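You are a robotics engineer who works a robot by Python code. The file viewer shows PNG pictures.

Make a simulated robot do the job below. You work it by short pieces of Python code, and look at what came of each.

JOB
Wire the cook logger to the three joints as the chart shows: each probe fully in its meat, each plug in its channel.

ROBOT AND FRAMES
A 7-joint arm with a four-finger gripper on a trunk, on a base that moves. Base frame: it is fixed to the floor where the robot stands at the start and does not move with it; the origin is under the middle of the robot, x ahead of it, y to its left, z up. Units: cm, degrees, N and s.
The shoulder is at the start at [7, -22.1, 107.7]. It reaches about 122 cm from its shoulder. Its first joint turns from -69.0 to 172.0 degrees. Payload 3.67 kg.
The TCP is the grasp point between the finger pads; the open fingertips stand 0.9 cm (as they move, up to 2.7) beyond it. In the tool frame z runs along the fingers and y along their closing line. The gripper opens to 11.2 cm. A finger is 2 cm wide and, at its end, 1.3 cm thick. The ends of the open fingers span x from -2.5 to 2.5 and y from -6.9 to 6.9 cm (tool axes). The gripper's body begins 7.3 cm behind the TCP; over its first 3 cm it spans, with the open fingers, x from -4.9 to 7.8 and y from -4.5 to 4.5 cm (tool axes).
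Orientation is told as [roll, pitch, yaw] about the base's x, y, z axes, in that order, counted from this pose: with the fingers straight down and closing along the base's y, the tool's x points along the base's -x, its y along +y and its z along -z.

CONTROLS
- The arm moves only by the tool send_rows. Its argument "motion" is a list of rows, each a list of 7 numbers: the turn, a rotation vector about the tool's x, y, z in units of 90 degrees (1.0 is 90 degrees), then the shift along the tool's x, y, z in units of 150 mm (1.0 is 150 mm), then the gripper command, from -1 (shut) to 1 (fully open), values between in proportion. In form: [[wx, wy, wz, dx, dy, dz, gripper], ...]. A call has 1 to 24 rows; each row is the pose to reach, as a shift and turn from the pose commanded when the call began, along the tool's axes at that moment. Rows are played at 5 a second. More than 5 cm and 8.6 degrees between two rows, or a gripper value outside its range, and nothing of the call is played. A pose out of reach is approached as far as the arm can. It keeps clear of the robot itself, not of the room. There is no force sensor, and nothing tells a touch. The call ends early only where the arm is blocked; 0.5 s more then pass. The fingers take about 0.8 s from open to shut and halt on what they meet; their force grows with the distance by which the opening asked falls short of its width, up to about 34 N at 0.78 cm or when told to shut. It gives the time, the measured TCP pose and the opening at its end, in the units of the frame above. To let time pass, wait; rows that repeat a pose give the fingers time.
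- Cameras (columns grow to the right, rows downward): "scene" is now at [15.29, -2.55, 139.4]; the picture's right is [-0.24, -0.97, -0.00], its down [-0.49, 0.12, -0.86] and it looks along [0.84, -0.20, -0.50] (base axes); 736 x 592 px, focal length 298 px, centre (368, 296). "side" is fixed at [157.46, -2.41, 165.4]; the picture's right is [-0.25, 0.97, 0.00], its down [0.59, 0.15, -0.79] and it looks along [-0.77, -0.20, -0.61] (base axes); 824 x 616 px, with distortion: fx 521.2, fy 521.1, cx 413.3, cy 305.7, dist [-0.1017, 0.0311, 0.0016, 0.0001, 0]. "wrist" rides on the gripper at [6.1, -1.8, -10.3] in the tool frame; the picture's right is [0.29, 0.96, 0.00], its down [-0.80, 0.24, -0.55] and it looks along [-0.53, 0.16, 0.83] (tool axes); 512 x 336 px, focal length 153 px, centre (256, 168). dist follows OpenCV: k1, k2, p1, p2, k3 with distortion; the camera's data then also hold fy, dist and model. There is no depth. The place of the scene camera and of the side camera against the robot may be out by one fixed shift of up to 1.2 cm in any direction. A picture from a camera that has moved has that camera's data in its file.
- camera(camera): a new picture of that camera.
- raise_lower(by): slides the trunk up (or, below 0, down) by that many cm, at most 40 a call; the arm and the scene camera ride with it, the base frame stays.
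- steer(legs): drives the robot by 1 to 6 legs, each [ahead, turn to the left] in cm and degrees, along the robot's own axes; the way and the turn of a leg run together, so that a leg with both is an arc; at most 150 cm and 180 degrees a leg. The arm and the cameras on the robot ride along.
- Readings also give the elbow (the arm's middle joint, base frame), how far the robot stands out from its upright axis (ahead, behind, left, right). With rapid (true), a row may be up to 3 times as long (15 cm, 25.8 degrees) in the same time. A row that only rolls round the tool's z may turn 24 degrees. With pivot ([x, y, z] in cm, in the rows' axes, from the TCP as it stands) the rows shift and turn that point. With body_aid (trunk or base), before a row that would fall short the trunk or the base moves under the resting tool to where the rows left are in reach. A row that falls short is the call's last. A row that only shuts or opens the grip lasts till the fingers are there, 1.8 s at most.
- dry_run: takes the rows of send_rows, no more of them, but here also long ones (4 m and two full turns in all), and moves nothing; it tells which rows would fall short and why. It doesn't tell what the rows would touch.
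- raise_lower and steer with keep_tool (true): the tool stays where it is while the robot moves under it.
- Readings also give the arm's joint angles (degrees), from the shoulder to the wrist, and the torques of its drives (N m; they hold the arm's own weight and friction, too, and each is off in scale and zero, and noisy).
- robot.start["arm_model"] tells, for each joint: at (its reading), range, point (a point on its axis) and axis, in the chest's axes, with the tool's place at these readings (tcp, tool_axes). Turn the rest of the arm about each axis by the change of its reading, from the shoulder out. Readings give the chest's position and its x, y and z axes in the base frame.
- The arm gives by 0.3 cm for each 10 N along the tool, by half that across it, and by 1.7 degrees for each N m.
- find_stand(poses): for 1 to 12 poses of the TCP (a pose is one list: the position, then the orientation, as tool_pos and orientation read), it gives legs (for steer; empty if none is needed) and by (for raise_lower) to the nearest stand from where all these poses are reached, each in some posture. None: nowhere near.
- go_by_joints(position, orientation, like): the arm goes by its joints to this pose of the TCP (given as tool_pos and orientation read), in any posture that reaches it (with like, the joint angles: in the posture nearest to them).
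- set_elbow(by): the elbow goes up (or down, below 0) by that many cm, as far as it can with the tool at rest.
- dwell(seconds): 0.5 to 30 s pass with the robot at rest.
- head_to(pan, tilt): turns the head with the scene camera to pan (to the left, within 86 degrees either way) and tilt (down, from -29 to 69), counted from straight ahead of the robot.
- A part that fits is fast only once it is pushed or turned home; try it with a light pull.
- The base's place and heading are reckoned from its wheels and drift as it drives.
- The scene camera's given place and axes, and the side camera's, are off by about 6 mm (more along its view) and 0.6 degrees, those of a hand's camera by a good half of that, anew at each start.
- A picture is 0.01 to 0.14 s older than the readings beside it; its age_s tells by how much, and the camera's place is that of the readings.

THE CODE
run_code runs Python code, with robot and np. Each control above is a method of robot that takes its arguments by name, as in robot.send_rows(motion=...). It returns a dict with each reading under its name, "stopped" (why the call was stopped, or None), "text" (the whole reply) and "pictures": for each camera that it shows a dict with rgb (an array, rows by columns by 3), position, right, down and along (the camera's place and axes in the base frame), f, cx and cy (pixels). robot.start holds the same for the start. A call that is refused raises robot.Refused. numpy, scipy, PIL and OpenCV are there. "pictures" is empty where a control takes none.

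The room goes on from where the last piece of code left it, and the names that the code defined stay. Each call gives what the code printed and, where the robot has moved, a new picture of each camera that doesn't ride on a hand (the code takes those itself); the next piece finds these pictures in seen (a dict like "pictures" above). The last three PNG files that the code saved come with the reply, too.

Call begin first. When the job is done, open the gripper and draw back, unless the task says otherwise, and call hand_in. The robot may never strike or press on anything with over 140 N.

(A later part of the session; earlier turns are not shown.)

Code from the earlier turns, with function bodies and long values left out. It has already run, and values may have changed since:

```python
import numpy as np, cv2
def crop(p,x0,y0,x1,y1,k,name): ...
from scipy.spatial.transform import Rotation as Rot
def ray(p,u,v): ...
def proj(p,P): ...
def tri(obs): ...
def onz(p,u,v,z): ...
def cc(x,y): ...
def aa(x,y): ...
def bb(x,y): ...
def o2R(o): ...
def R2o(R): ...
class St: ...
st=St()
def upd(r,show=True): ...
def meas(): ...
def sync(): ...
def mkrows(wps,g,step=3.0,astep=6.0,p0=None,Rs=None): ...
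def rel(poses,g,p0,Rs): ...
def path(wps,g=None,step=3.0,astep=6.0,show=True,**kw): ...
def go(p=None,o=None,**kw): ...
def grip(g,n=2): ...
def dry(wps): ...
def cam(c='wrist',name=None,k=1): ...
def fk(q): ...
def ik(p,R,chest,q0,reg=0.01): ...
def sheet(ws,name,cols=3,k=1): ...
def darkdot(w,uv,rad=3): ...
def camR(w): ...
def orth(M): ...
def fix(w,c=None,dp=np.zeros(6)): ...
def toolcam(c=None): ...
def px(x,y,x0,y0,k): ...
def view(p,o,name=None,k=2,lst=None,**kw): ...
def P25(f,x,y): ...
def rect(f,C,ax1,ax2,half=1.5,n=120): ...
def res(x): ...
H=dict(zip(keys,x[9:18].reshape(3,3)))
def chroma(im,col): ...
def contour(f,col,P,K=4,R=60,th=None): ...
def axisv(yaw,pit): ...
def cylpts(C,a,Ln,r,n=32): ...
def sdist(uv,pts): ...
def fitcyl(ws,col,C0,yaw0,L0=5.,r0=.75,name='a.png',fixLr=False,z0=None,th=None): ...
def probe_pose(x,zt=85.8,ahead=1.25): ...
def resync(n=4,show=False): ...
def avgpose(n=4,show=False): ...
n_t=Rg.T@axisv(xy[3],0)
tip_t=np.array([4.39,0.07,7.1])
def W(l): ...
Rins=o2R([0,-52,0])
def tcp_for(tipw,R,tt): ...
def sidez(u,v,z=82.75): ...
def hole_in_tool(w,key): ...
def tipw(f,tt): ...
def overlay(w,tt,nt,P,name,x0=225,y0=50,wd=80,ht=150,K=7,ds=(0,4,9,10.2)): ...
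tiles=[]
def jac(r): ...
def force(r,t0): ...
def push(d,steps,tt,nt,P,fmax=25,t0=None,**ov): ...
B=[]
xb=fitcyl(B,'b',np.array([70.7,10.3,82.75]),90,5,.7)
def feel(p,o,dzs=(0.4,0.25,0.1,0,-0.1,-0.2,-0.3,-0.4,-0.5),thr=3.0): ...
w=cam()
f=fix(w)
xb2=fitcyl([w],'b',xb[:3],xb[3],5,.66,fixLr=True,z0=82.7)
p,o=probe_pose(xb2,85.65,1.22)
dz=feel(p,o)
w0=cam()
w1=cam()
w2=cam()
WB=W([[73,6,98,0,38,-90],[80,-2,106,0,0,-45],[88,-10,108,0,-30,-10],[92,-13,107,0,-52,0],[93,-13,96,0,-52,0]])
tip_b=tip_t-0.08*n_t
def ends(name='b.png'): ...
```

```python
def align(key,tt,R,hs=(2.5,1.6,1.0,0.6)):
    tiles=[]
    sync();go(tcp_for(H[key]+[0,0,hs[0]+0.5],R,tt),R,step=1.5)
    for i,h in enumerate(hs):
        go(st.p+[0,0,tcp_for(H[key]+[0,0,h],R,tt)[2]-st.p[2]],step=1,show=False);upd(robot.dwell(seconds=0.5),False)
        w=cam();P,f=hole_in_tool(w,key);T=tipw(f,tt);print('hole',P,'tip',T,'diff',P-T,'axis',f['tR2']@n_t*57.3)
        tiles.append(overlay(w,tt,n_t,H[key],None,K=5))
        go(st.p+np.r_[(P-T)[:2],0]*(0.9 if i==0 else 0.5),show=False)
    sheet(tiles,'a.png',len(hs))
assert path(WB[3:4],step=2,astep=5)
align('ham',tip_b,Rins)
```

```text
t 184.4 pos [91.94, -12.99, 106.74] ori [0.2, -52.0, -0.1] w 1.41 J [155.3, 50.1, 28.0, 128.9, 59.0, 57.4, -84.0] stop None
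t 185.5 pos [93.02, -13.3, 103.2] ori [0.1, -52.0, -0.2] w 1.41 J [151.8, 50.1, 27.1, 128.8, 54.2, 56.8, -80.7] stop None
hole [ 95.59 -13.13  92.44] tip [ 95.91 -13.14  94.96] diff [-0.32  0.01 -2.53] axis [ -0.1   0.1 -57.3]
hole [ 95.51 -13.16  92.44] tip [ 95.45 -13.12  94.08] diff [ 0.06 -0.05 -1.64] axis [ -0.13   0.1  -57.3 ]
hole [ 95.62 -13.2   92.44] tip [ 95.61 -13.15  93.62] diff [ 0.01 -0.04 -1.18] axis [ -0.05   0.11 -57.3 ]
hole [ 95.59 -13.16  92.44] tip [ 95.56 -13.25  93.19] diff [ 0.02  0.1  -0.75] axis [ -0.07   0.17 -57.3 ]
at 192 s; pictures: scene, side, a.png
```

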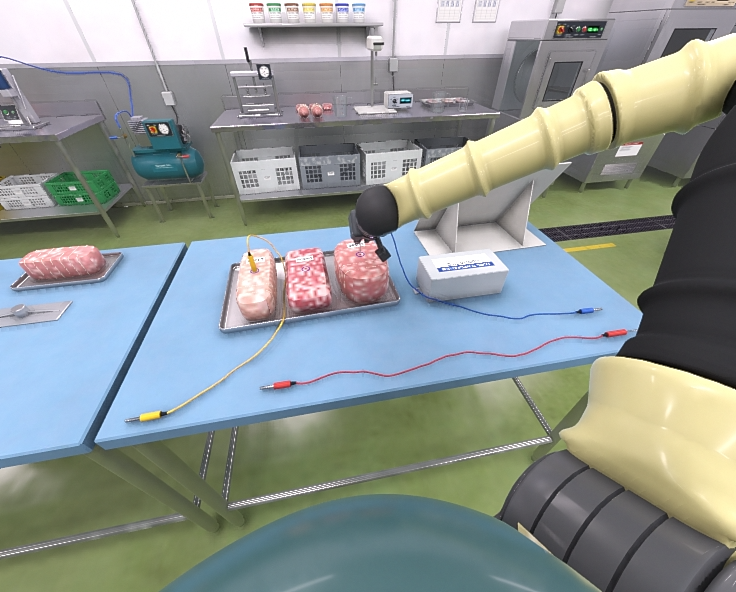

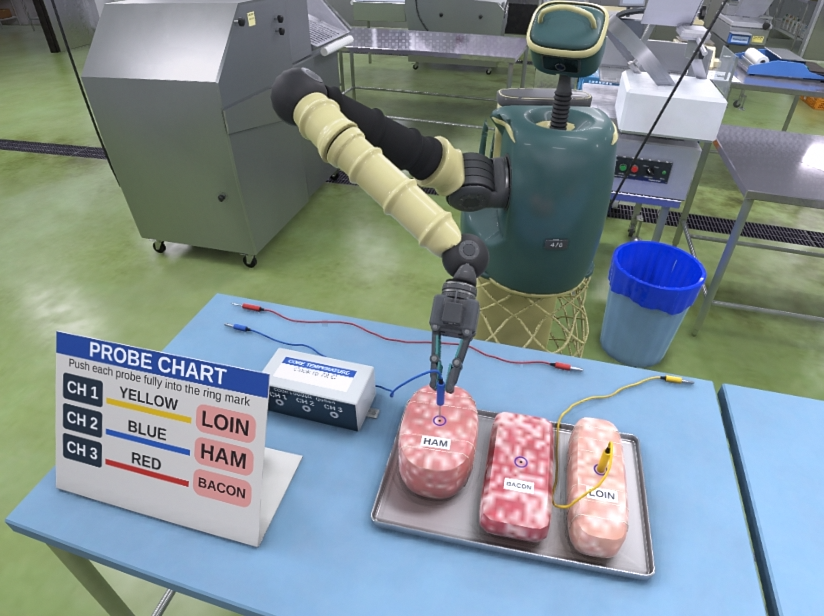

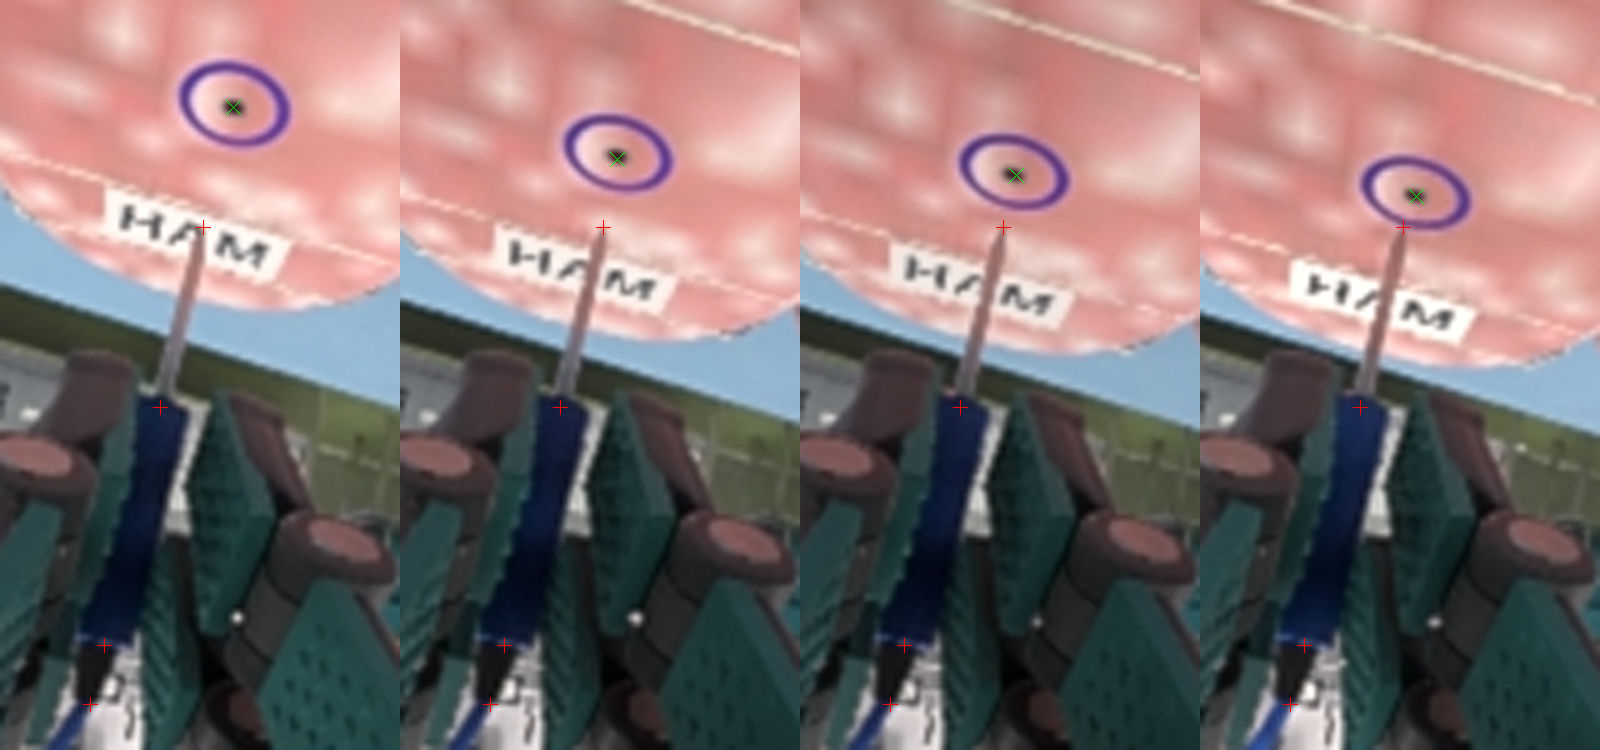

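```python
push([0,0,-1],[0.4,0.35,0.35,0.4,0.6,0.6,0.6,0.6,0.5,0.3],tip_b,n_t,H['ham'],fmax=12)
```

```text
depth -0.24 tip-hole [-0.   -0.04  0.24] lag [ 0.25 -0.07  0.04] F [-0. -0. -0.] w 1.41
depth 0.04 tip-hole [ 0.1  -0.09 -0.04] lag [ 0.35 -0.12  0.11] F [ 1.3  0.3 -0.5] w 1.41
depth 0.47 tip-hole [ 0.02  0.04 -0.47] lag [0.28 0.01 0.04] F [-0.3 -0.6  0.8] w 1.41
depth 0.90 tip-hole [ 0.03  0.02 -0.9 ] lag [0.3  0.   0.01] F [-1.5 -1.3  1. ] w 1.41
depth 1.48 tip-hole [ 0.04 -0.01 -1.48] lag [ 0.29 -0.03  0.03] F [ 0.2 -1.   0.1] w 1.41
depth 2.00 tip-hole [-0.05 -0.   -2.  ] lag [ 0.19 -0.05  0.1 ] F [2.5 1.6 1.1] w 1.41
depth 2.41 tip-hole [ 0.08  0.   -2.41] lag [ 0.24 -0.04  0.26] F [3.7 2.5 6.3] w 1.41
depth 3.02 tip-hole [-0.04  0.12 -3.02] lag [0.16 0.08 0.26] F [4.1 3.  4.7] w 1.41
depth 3.60 tip-hole [-0.01  0.09 -3.6 ] lag [0.18 0.05 0.18] F [3.8 3.  4.3] w 1.41
depth 3.83 tip-hole [ 0.04 -0.02 -3.83] lag [ 0.21 -0.07  0.24] F [6.1 2.7 3.9] w 1.41
at 204 s; pictures: scene, side, a.png
```

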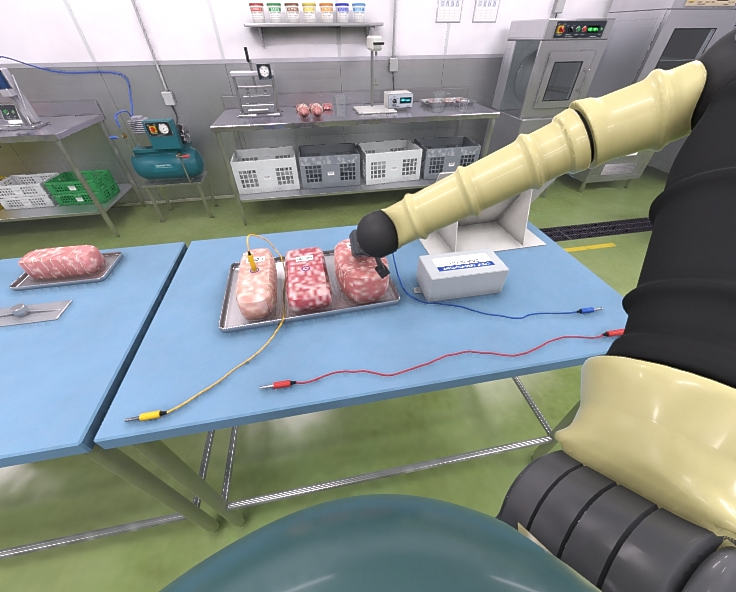

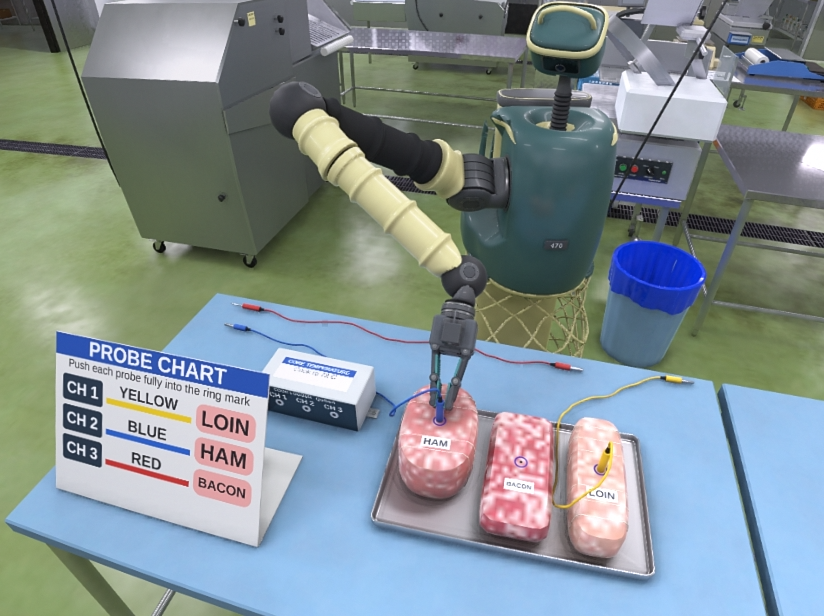

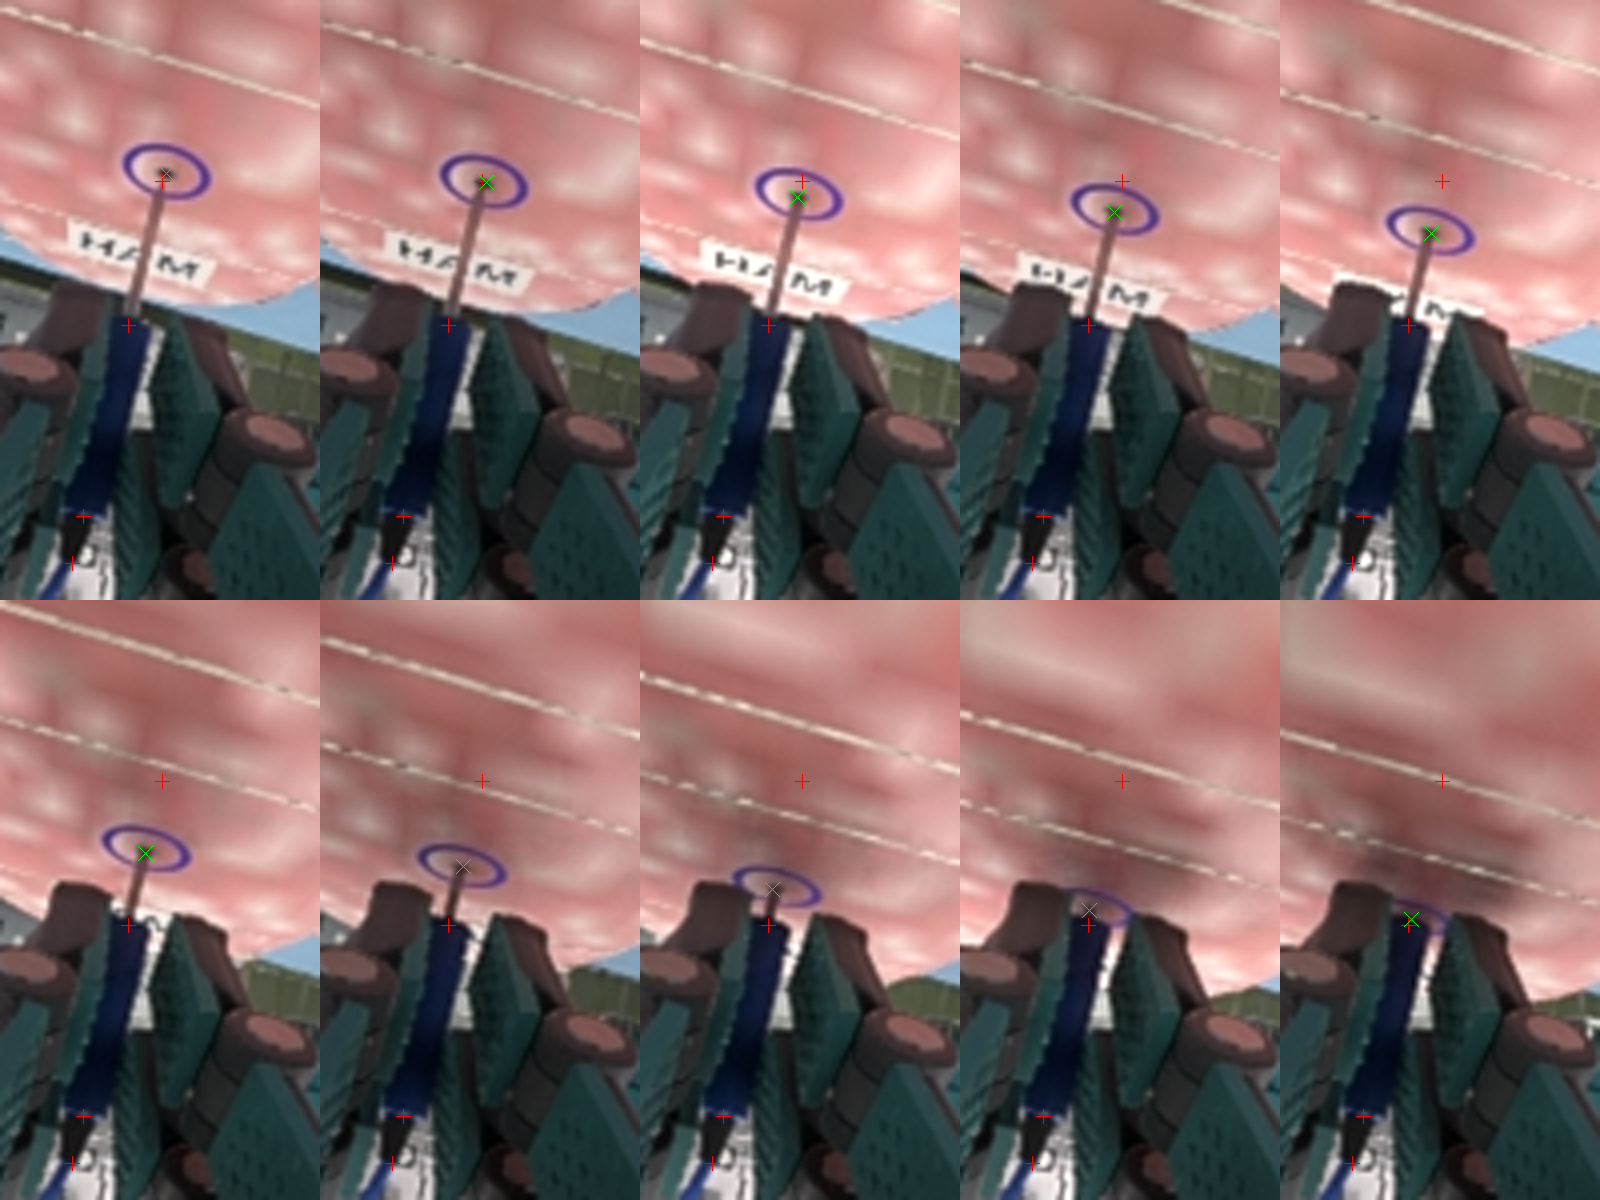

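```python
push([0,0,-1],[0.2,0.2,0.15,0.15,0.1],tip_b,n_t,H['ham'],fmax=16,t0=st.t0)
def release_probe():
    f=fix(cam());lag=f['tp2'][2]-st.p[2]
    go(st.p+[0,0,max(0,lag-0.15)],step=0.4);print(force(robot.dwell(seconds=0.5),st.t0))
    grip(-0.6,3);grip(-0.35,3)
    w1=cam()
    go(st.p+[-4,0,1.5],step=1.5)
    w2=cam()
    go(st.p+[-4,0,6],step=2)
    w3=cam()
    sheet([w['rgb'][20:240,170:350] for w in (w1,w2,w3)],'b.png',3,3)
release_probe()
```

```text
depth 3.97 tip-hole [-0.03  0.01 -3.97] lag [ 0.16 -0.01  0.31] F [3.8 1.9 4.6] w 1.41
depth 3.95 tip-hole [ 0.02  0.03 -3.95] lag [0.18 0.03 0.52] F [ 4.  -0.1  8.6] w 1.41
depth 4.03 tip-hole [-0.02  0.06 -4.03] lag [0.11 0.06 0.58] F [ 3.6 -0.5 12.2] w 1.41
depth 4.06 tip-hole [ 0.03  0.04 -4.06] lag [0.13 0.02 0.69] F [ 6.2  1.6 16.1] w 1.41
t 208.0 pos [92.64, -13.12, 96.18] ori [0.0, -52.7, 0.1] w 1.41 J [144.0, 50.6, 26.9, 130.4, 43.3, 58.5, -72.8] stop None
[4.91 1.27 4.85]
t 209.7 pos [92.66, -13.25, 96.05] ori [0.1, -52.0, 0.0] w 2.29 J [144.1, 50.5, 26.8, 130.3, 44.1, 58.2, -73.2] stop None
t 210.7 pos [92.76, -13.17, 96.07] ori [0.1, -52.1, -0.1] w 3.59 J [144.0, 50.4, 26.8, 130.3, 44.1, 58.2, -73.1] stop None
t 211.8 pos [88.75, -13.09, 97.33] ori [0.2, -52.0, -0.1] w 3.6 J [147.5, 51.7, 26.6, 135.1, 45.6, 61.2, -72.8] stop None
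t 213.0 pos [84.79, -13.18, 103.51] ori [0.2, -52.0, -0.1] w 3.6 J [157.1, 52.7, 26.8, 139.0, 54.5, 63.1, -77.2] stop None
at 213 s; pictures: scene, side, a.png, b.png
```

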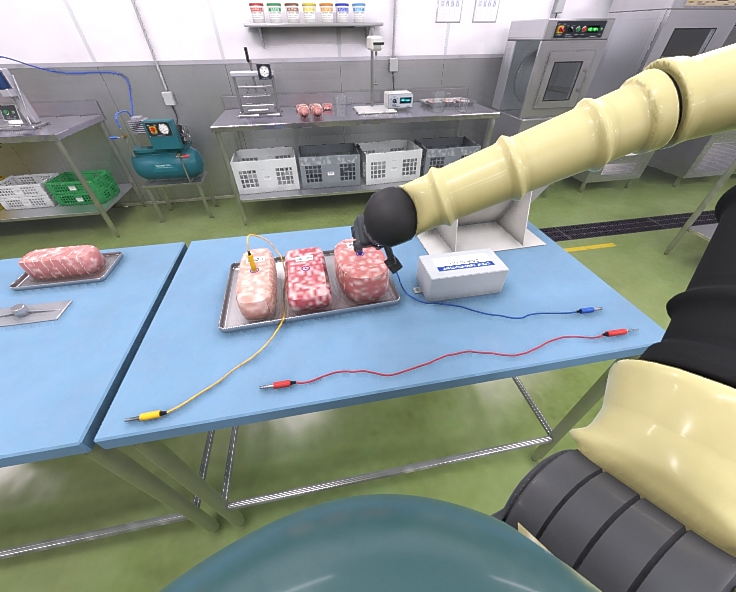

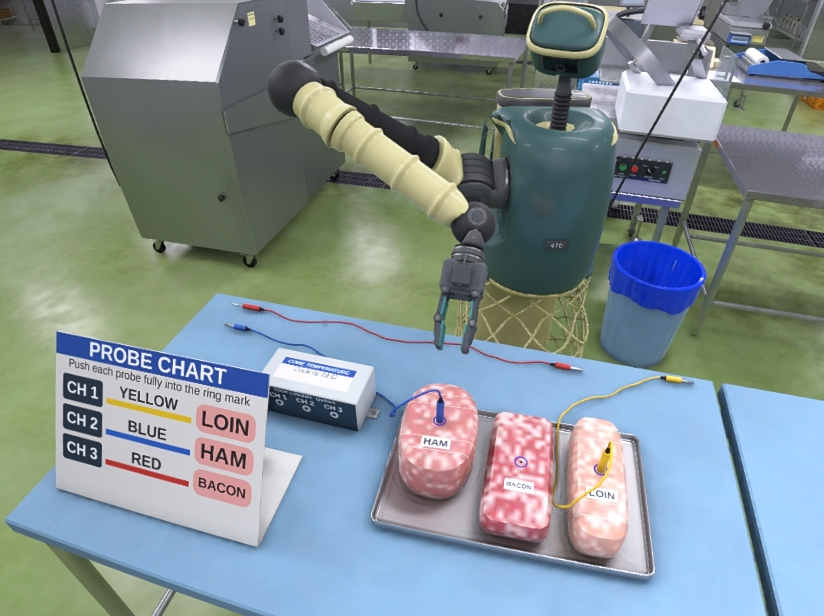

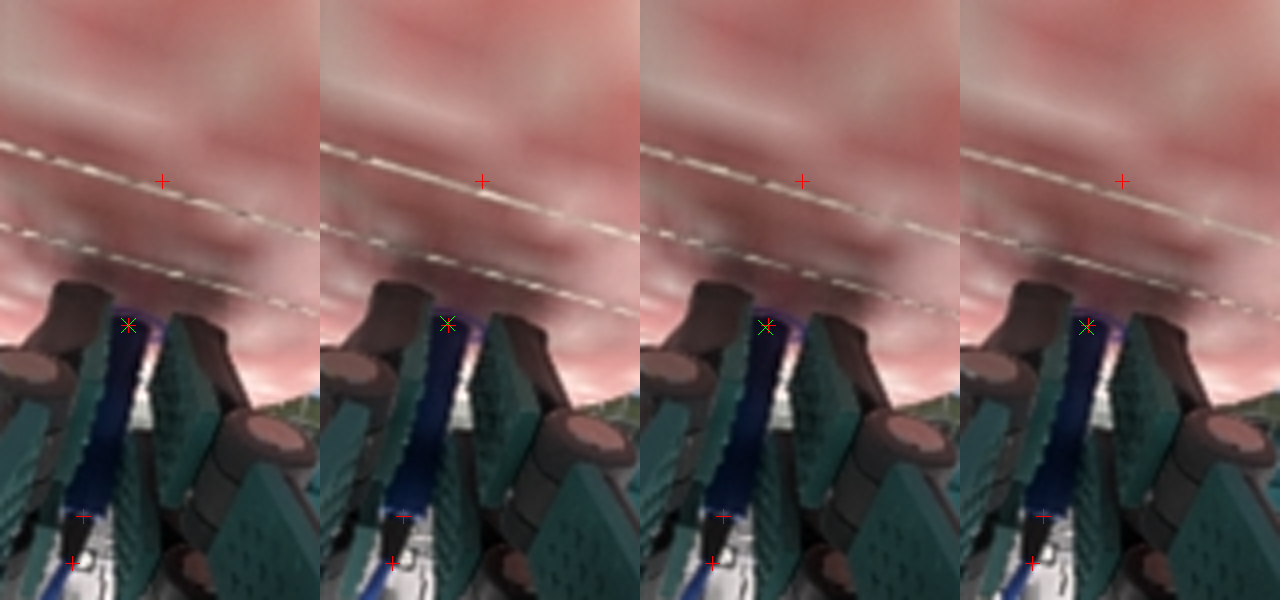

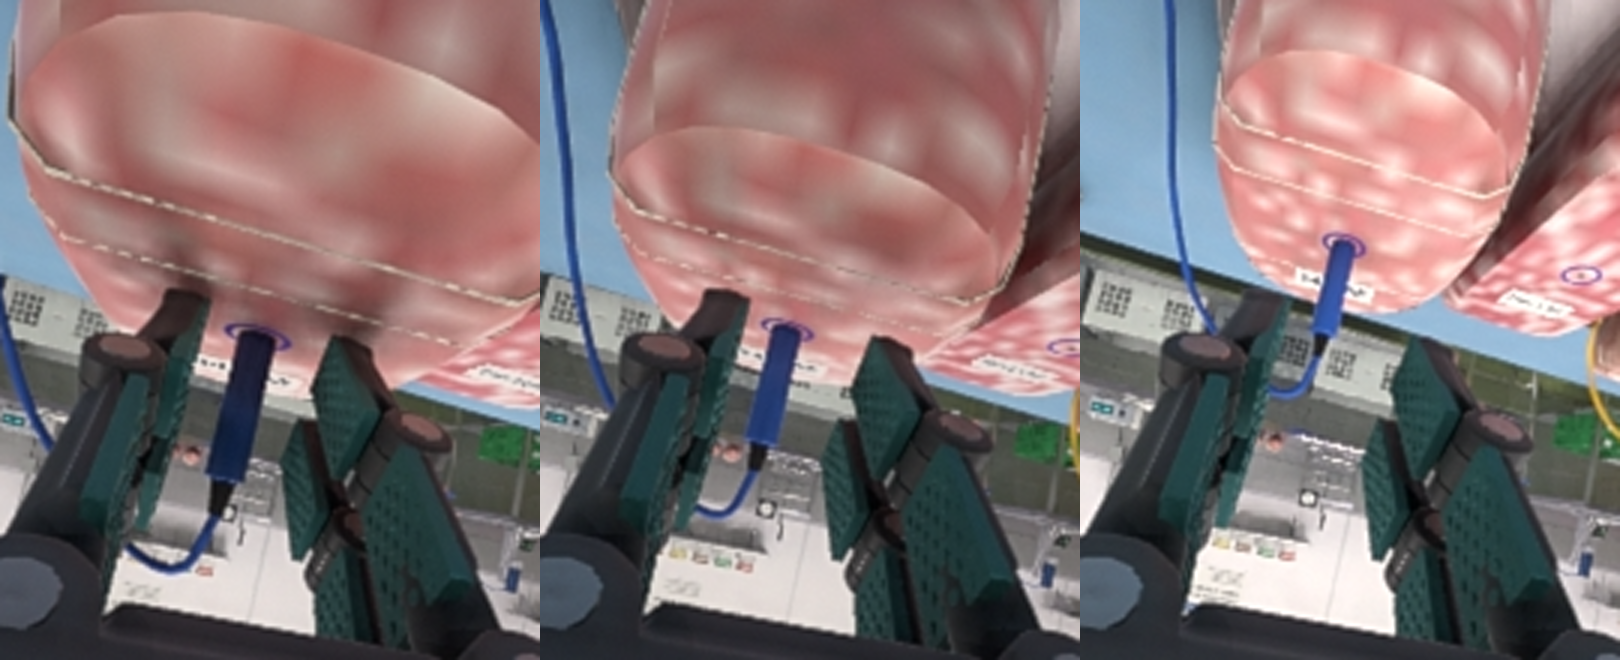

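```python
bp=sidez(241,326);print(bp)
WW=W([[80,-22,112,0,-30,0],[74,-42,112,0,0,0]]);print(dry(WW));assert path(WW,g=0.0,step=3.5,astep=7)
r=upd(robot.go_by_joints(position=[72,-62,108],orientation=[0,0,80],like=[165,35,-38,105,-25,-45,-105]));sync()
B=[]
view(np.r_[bp[:2]+[0,2],96],[0,0,90],lst=B)
view(np.r_[bp[:2]+[2,-3],89],[0,0,60],lst=B)
view(np.r_[bp[:2]+[0,1],88],[0,25,90],lst=B)
view(np.r_[bp[:2]+[0,1],88],[0,0,90],lst=B)
sheet([w['rgb'][0:250,130:380] for w in B],'b.png',2,3)
xp=fitcyl(B,'b',bp,-90,3.5,.7)
```

```text
[ 70.7  -69.98  82.75]
would fall short: row 2 (row 2: joint 6 at its end (1 is at the shoulder); short by 2.6 cm and 4.0 degrees; another posture of the arm reaches the last pose; with body_aid the robot looks for a place from which the rows are in reach)
!! off 2.6585146228674374 3.5110584757072814 time_s: 215.5
tool_pos: [75.16, -39.61, 111.9]
orientation: [0.2, -3.5, -0.2]
grip_width: 5.61
joint angles: [162.3, 88.8, 50.3, 118.7, 105.4, 115.1, -132.2]
joint torques: [15.24, -35.78, 16.29, -3.95, -0.24, 0.11, 0.04]
elbow: [43.51, -69.1, 110.6]
out of reach, approached as far as the arm can: row 10 (row 10: joint 1, 6 at its end (1 is at the shoulder); short by 2.5 cm and 3.0 degrees)
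joints allow a turn about the tool's z of: [300.0, -40.0]
trunk travel left (down, up): [-52.5, 31.5]
robot x, y, heading: [14.23, 0.01, 14.7]
stands out: [53.9, 28.0, 30.0, 82.2]
chest position: [14.38, -0.19, 107.76]
chest axes: [[0.9663, 0.2575, -0.0001], [-0.2575, 0.9663, 0.0004], [0.0002, -0.0003, 1.0]]
head pan, tilt: [-27.1, 41.9]
t 215.5 pos [75.16, -39.61, 111.9] ori [0.2, -3.5, -0.2] w 5.61 J [162.3, 88.8, 50.3, 118.7, 105.4, 115.1, -132.2] stop None
Traceback (most recent call last):
  File "code39", line 3, in <module>
    WW=W([[80,-22,112,0,-30,0],[74,-42,112,0,0,0]]);print(dry(WW));assert path(WW,g=0.0,step=3.5,astep=7)
                                                                          ~~~~^^^^^^^^^^^^^^^^^^^^^^^^^^^
AssertionError
at 216 s; pictures: scene, side
```

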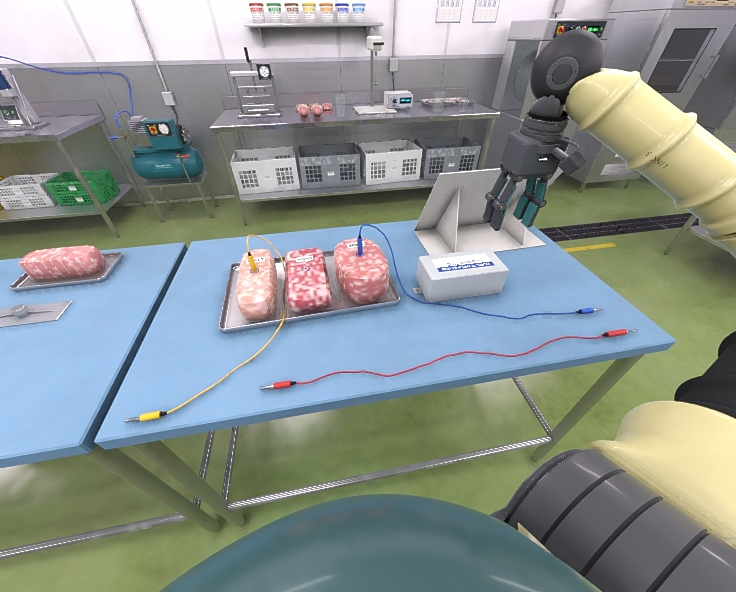

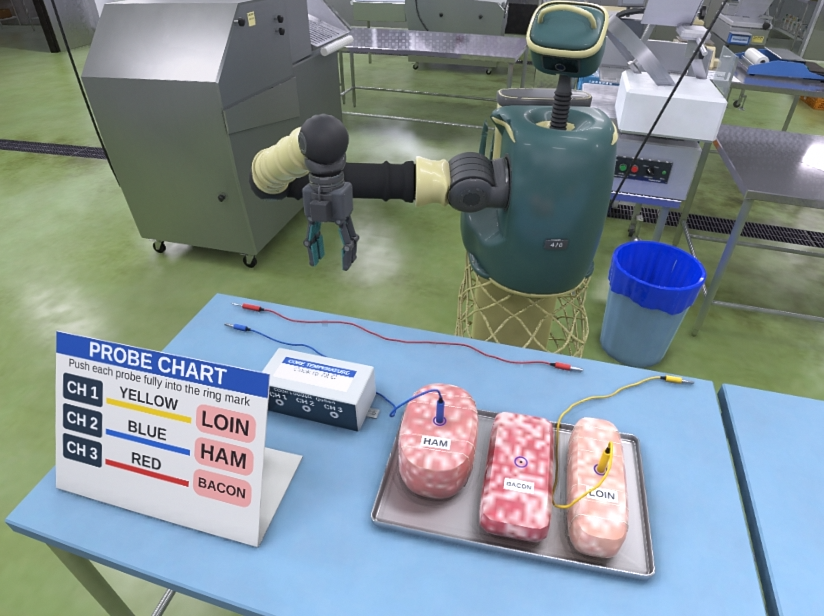

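```python
def safe(wps,**kw):
    t=dry(wps);assert t.startswith('every'),t
    assert path(wps,**kw)
r=upd(robot.go_by_joints(position=[72,-58,112],orientation=[0,0,70],like=[165,30,-38,105,-20,-50,-100]));sync()
B=[]
view(np.r_[bp[:2]+[0,2],96],[0,0,90],lst=B)
view(np.r_[bp[:2]+[2,-3],89],[0,0,60],lst=B)
view(np.r_[bp[:2]+[0,1],88],[0,20,90],lst=B)
view(np.r_[bp[:2]+[0,1],88],[0,0,90],lst=B)
sheet([w['rgb'][0:250,130:380] for w in B],'b.png',2,3)
xp=fitcyl(B,'b',bp,-90,3.5,.7)
```

```text
t 224.8 pos [72.01, -57.97, 111.88] ori [0.3, 0.0, 70.0] w 5.61 J [164.2, 7.6, -59.8, 107.9, 11.4, -58.2, -120.8] stop None
t 226.9 pos [71.27, -68.14, 96.27] ori [-0.2, 0.3, 89.8] w 5.61 J [157.2, 23.2, -62.0, 105.6, 14.2, -44.2, -149.1] stop None
t 229.3 pos [72.93, -73.06, 89.05] ori [-0.2, 0.0, 59.8] w 5.61 J [147.1, 29.1, -62.5, 99.2, 25.2, -43.5, -128.7] stop None
t 231.3 pos [71.01, -68.88, 88.23] ori [-0.1, 20.2, 89.9] w 5.61 J [145.7, 20.3, -58.4, 114.2, 14.5, -17.6, -144.5] stop None
t 233.0 pos [70.77, -69.14, 88.02] ori [-0.2, 0.2, 90.1] w 5.61 J [154.4, 29.3, -59.6, 106.3, 14.4, -36.9, -150.3] stop None
cyl C [ 70.77 -68.92  83.1 ] yaw,pit [-92.69   2.89] L,r [3.23 0.63] rms [0.38, 1.59, 0.39, 0.63]
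at 234 s; pictures: scene, side, b.png, a.png
```

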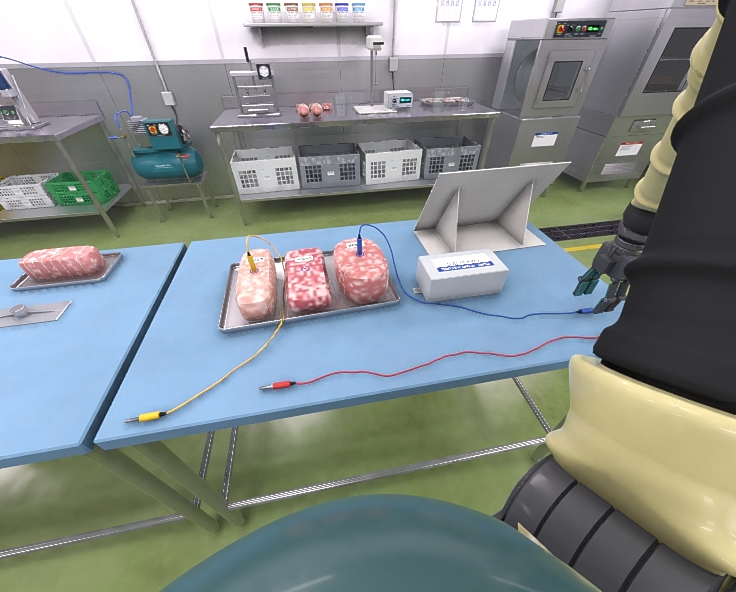

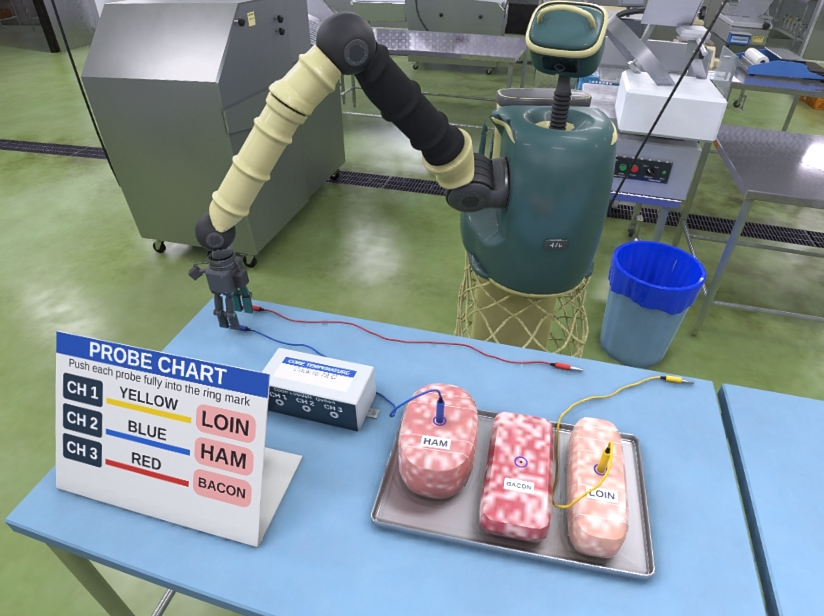

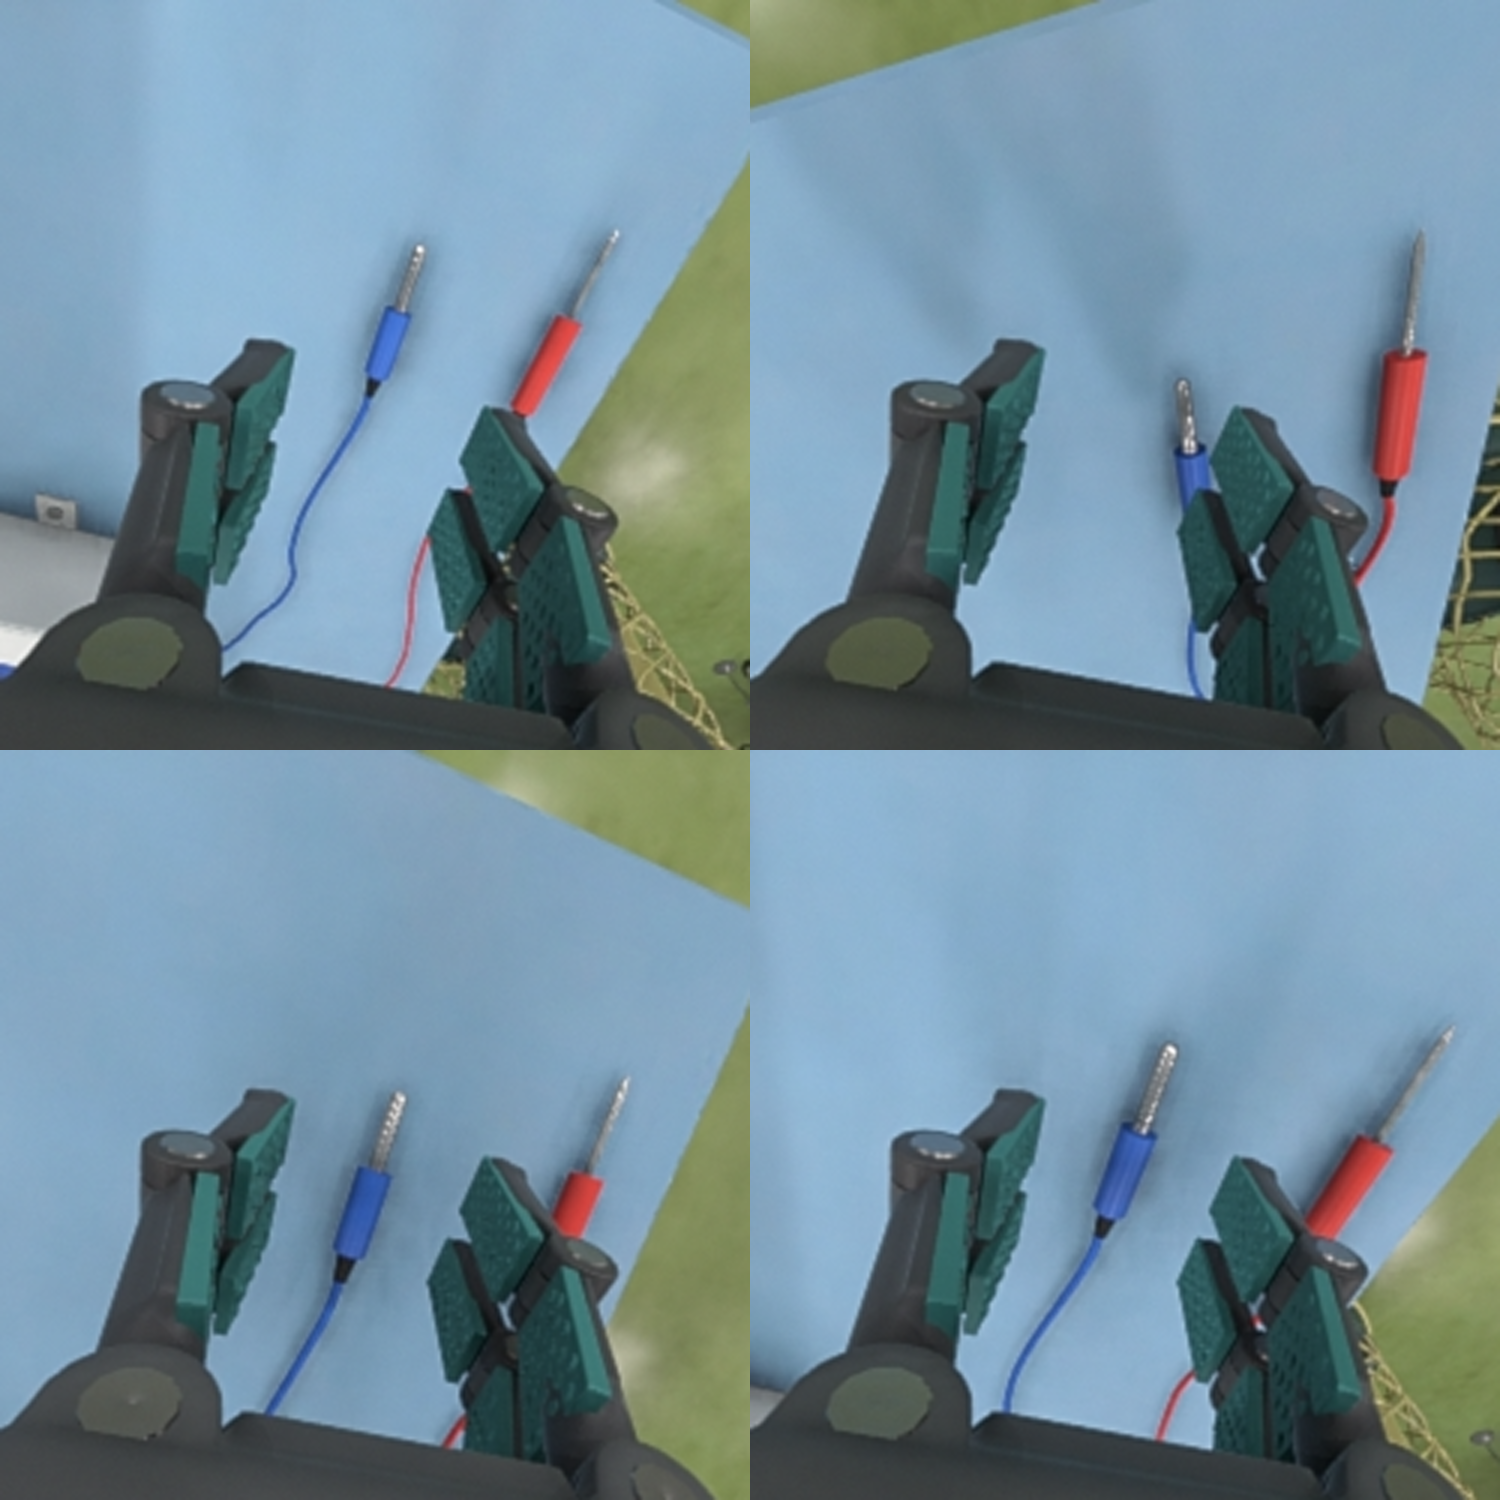

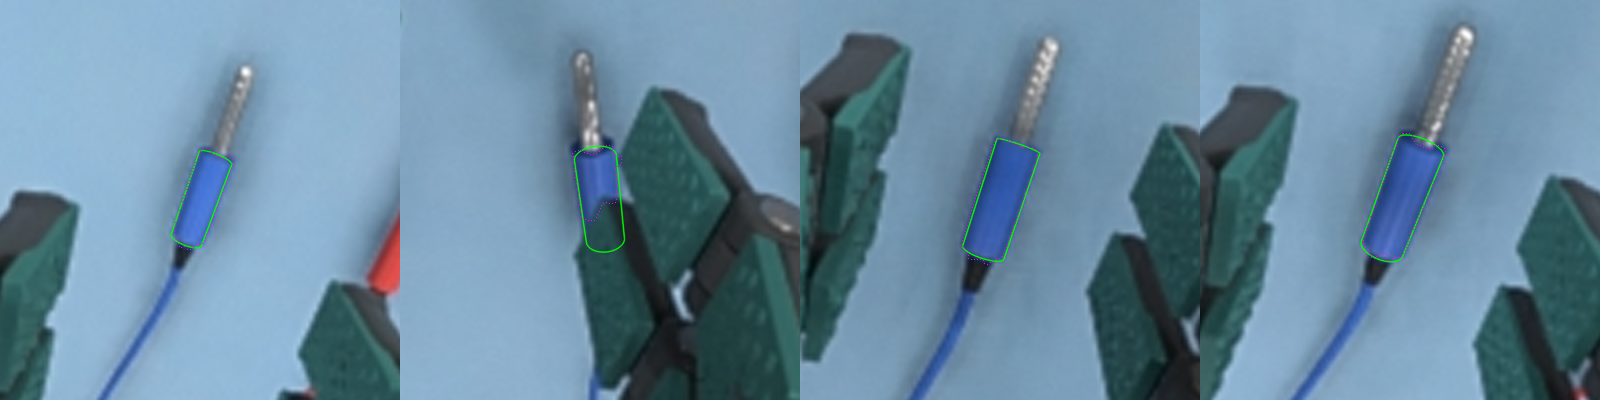

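```python
view(np.r_[bp[:2]+[2.5,-3],88],[0,-15,80],lst=B)
view(np.r_[bp[:2]+[0,1],88],[0,0,87],lst=B)
xp=fitcyl([B[i] for i in (0,2,3,4,5)],'b',bp,-90,3.5,.7,th=75)
xr=fitcyl([B[1]],'r',np.array([63,-70.5,82.75]),-90,5,.7,name=None,fixLr=True,z0=82.75)
tiles=[]
for w in B:
    f=fix(w);uv=proj(f,xp[:3]+axisv(xp[3],0)*1.2);x0,y0=int(uv[0])-25,int(uv[1])-42;print(x0,y0)
    tiles.append(w['rgb'][y0:y0+84,x0:x0+50])
sheet(tiles,'b.png',3,9)
```

```text
t 235.4 pos [73.06, -72.59, 88.64] ori [-0.4, -14.9, 80.2] w 5.61 J [156.9, 37.4, -61.0, 94.5, 18.9, -53.9, -145.6] stop None
!! off 1.6353679435586346 0.9010438506538614 time_s: 237.0
tool_pos: [70.53, -67.83, 89.15]
orientation: [-0.6, 0.6, 87.3]
grip_width: 5.61
joint angles: [154.8, 28.3, -59.8, 107.5, 15.1, -36.4, -147.8]
joint torques: [18.95, -26.32, -3.39, -10.37, -0.26, 0.52, 0.01]
elbow: [53.71, -40.83, 147.1]
joints allow a turn about the tool's z of: [360.0, -50.0]
trunk travel left (down, up): [-52.6, 31.4]
robot x, y, heading: [14.23, 0.01, 14.7]
stands out: [42.2, 28.0, 30.0, 88.7]
chest position: [14.25, 0.33, 107.76]
chest axes: [[0.9662, 0.2577, 0.0003], [-0.2577, 0.9662, -0.0042], [-0.0013, 0.004, 1.0]]
head pan, tilt: [-27.1, 41.9]
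t 237.0 pos [70.53, -67.83, 89.15] ori [-0.6, 0.6, 87.3] w 5.61 J [154.8, 28.3, -59.8, 107.5, 15.1, -36.4, -147.8] stop None
Traceback (most recent call last):
  File "code41", line 3, in <module>
    view(np.r_[bp[:2]+[0,1],88],[0,0,87],lst=B)
    ~~~~^^^^^^^^^^^^^^^^^^^^^^^^^^^^^^^^^^^^^^^
  File "code12", line 6, in view
    assert ok
           ^^
AssertionError
at 237 s; pictures: scene, side
```

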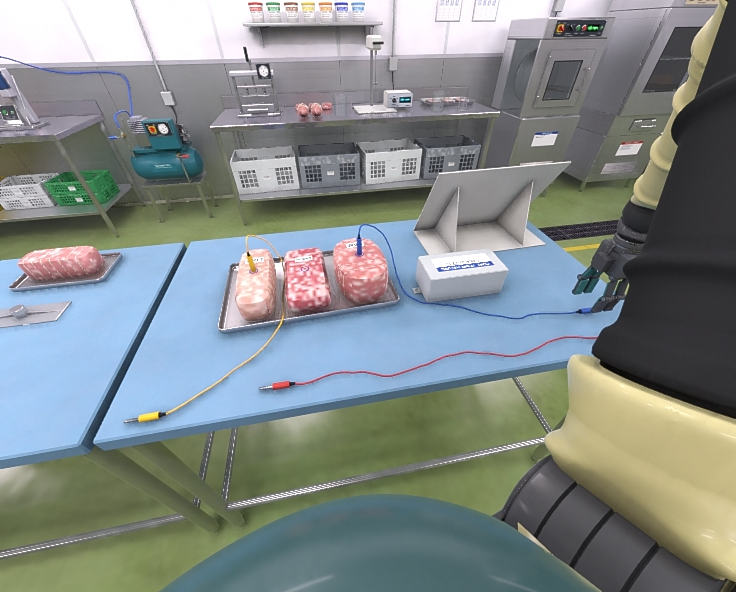

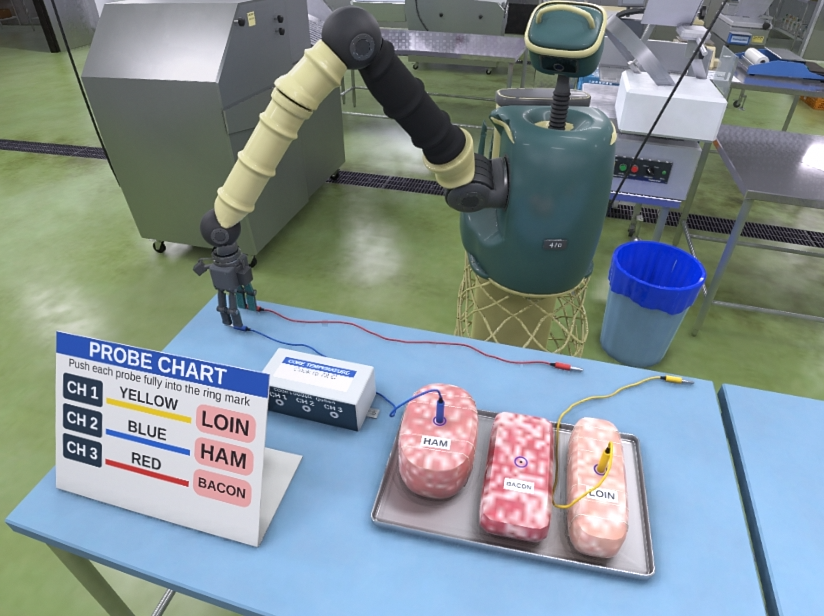

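```python
for i in range(6):
    r=robot.dwell(seconds=0.5);st.r=r;print(r['time_s'],r['tool_pos'],r['orientation'],r['chest position'],r['chest axes'][2])
sync()
```

```text
237.5 [70.81, -69.1, 88.12] [-0.4, -0.2, 87.2] [14.69, -1.51, 107.97] [0.0032, -0.012, 0.9999]
238.0 [70.76, -68.34, 88.57] [-0.6, 0.2, 87.2] [14.33, 0.22, 107.86] [-0.0004, 0.0014, 1.0]
238.5 [70.74, -68.82, 88.29] [-0.4, 0.0, 87.1] [14.5, -0.69, 107.84] [0.0018, -0.0058, 1.0]
239.0 [70.81, -68.97, 88.21] [-0.4, -0.1, 87.1] [14.48, -0.41, 107.82] [0.0012, -0.003, 1.0]
239.5 [70.79, -68.71, 88.42] [-0.5, 0.2, 87.2] [14.3, -0.11, 107.83] [-0.0001, 0.0003, 1.0]
240.0 [70.79, -68.74, 88.37] [-0.5, 0.1, 87.2] [14.3, -0.12, 107.83] [0.0, 0.0002, 1.0]
at 240 s; pictures: scene, side
```

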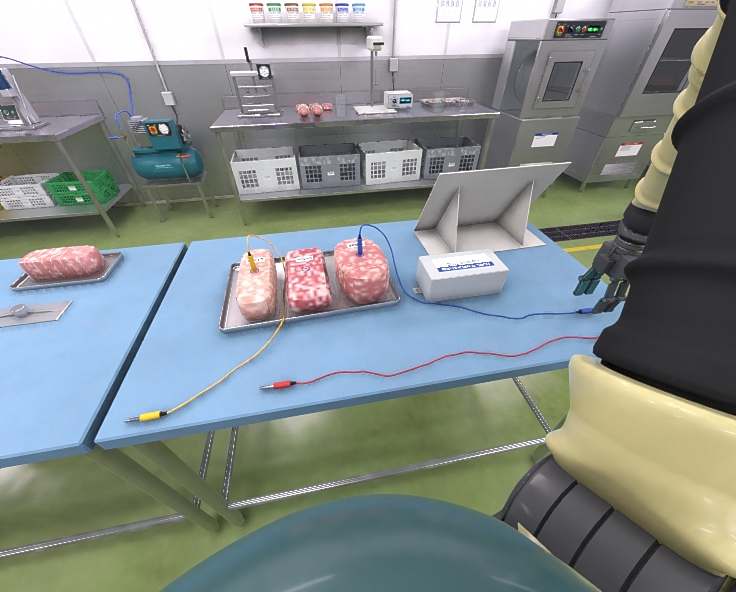

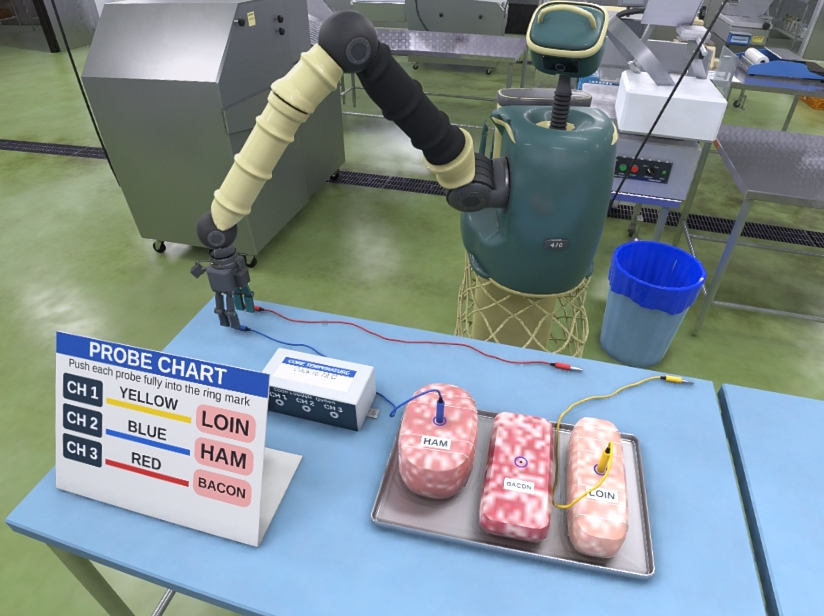

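```python
from scipy.spatial.transform import Slerp
def smooth_rows(wps,step,astep):
    P=[st.p]+[np.array(p,float) for p,_ in wps];Rs=[st.R]+[R for _,R in wps]
    c=[0.]
    for i in range(len(wps)):
        c.append(c[-1]+max(1e-6,np.linalg.norm(P[i+1]-P[i])/step,np.degrees(Rot.from_matrix(Rs[i].T@Rs[i+1]).magnitude())/astep))
    c=np.array(c);sl=Slerp(c,Rot.from_matrix(Rs));P=np.array(P)
    nch=int(np.ceil(c[-1]/19));out=[]
    for k in range(nch):
        a,b=c[-1]*k/nch,c[-1]*(k+1)/nch;Lc=b-a
        n=1 if Lc<=0.34 else 2
        while True:
            v=np.minimum(1,np.minimum(np.arange(1,n+1),np.arange(n,0,-1))/3.)
            if v.sum()>=Lc or n>=24: break
            n+=1
        ss=np.clip(a+Lc*np.cumsum(v)/v.sum(),0,c[-1])
        out.append([(np.array([np.interp(x,c,P[:,j]) for j in range(3)]),sl(x).as_matrix()) for x in ss])
    return out
def path(wps,g=None,step=2.5,astep=5.0,show=True,**kw):
    if g is not None: st.g=g
    for ch in smooth_rows(wps,step,astep):
        r=robot.send_rows(motion=rel(ch,st.g,st.p,st.R),**kw); st.r=r
        st.p,st.R=ch[-1]
        mp,mR=meas()
        e=np.linalg.norm(mp-st.p);ea=np.degrees(Rot.from_matrix(mR.T@st.R).magnitude())
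        if r['stopped'] or e>1.8 or ea>4 or 'out of reach' in r['text']:
            print('!! off',e,ea,r['text']); settle(); sync(); upd(st.r); return False
    upd(r,show); return True
def settle():
    for i in range(8):
        a=np.array(st.r['tool_pos']);st.r=robot.dwell(seconds=0.5)
        if np.linalg.norm(a-st.r['tool_pos'])<0.06: break
def view(p,o,name=None,k=2,lst=None,**kw):
    kw.setdefault('step',2.5);kw.setdefault('astep',4)
    assert go(p,o,**kw)
    settle()
    w=cam('wrist',name,k)
    if lst is not None: lst.append(w)
    return w
B=[]
settle();sync();B.append(cam())
view([72.5,-72.5,88],[0,-12,78],lst=B)
view([71,-67,87.5],[0,15,90],lst=B)
view([69.5,-68,87],[0,0,95],lst=B)
xp=fitcyl(B,'b',np.array([70.8,-69,82.8]),-92,3.4,.7,th=75)
tiles=[];X0=[]
for w in B:
    f=fix(w);uv=proj(f,xp[:3]+axisv(xp[3],0)*1.0);x0,y0=int(uv[0])-25,int(uv[1])-44;X0.append((x0,y0))
    tiles.append(w['rgb'][y0:y0+84,x0:x0+50])
sheet(tiles,'b.png',4,8)
```

```text
t 243.5 pos [72.55, -72.85, 87.56] ori [0.0, -12.1, 77.7] w 5.61 J [155.4, 37.2, -61.0, 95.4, 19.1, -50.9, -143.6] stop None
t 249.9 pos [71.03, -67.22, 87.39] ori [0.2, 14.7, 89.8] w 5.61 J [147.3, 21.6, -57.4, 113.8, 15.3, -21.7, -145.6] stop None
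t 252.1 pos [69.44, -68.26, 86.89] ori [0.2, -0.2, 94.9] w 5.61 J [155.8, 30.6, -59.3, 108.2, 11.5, -34.9, -153.0] stop None
cyl C [ 70.78 -68.85  83.13] yaw,pit [-91.77   9.11] L,r [3.26 0.65] rms [0.65, 0.8, 0.37, 0.6]
at 253 s; pictures: scene, side, a.png, b.png
```

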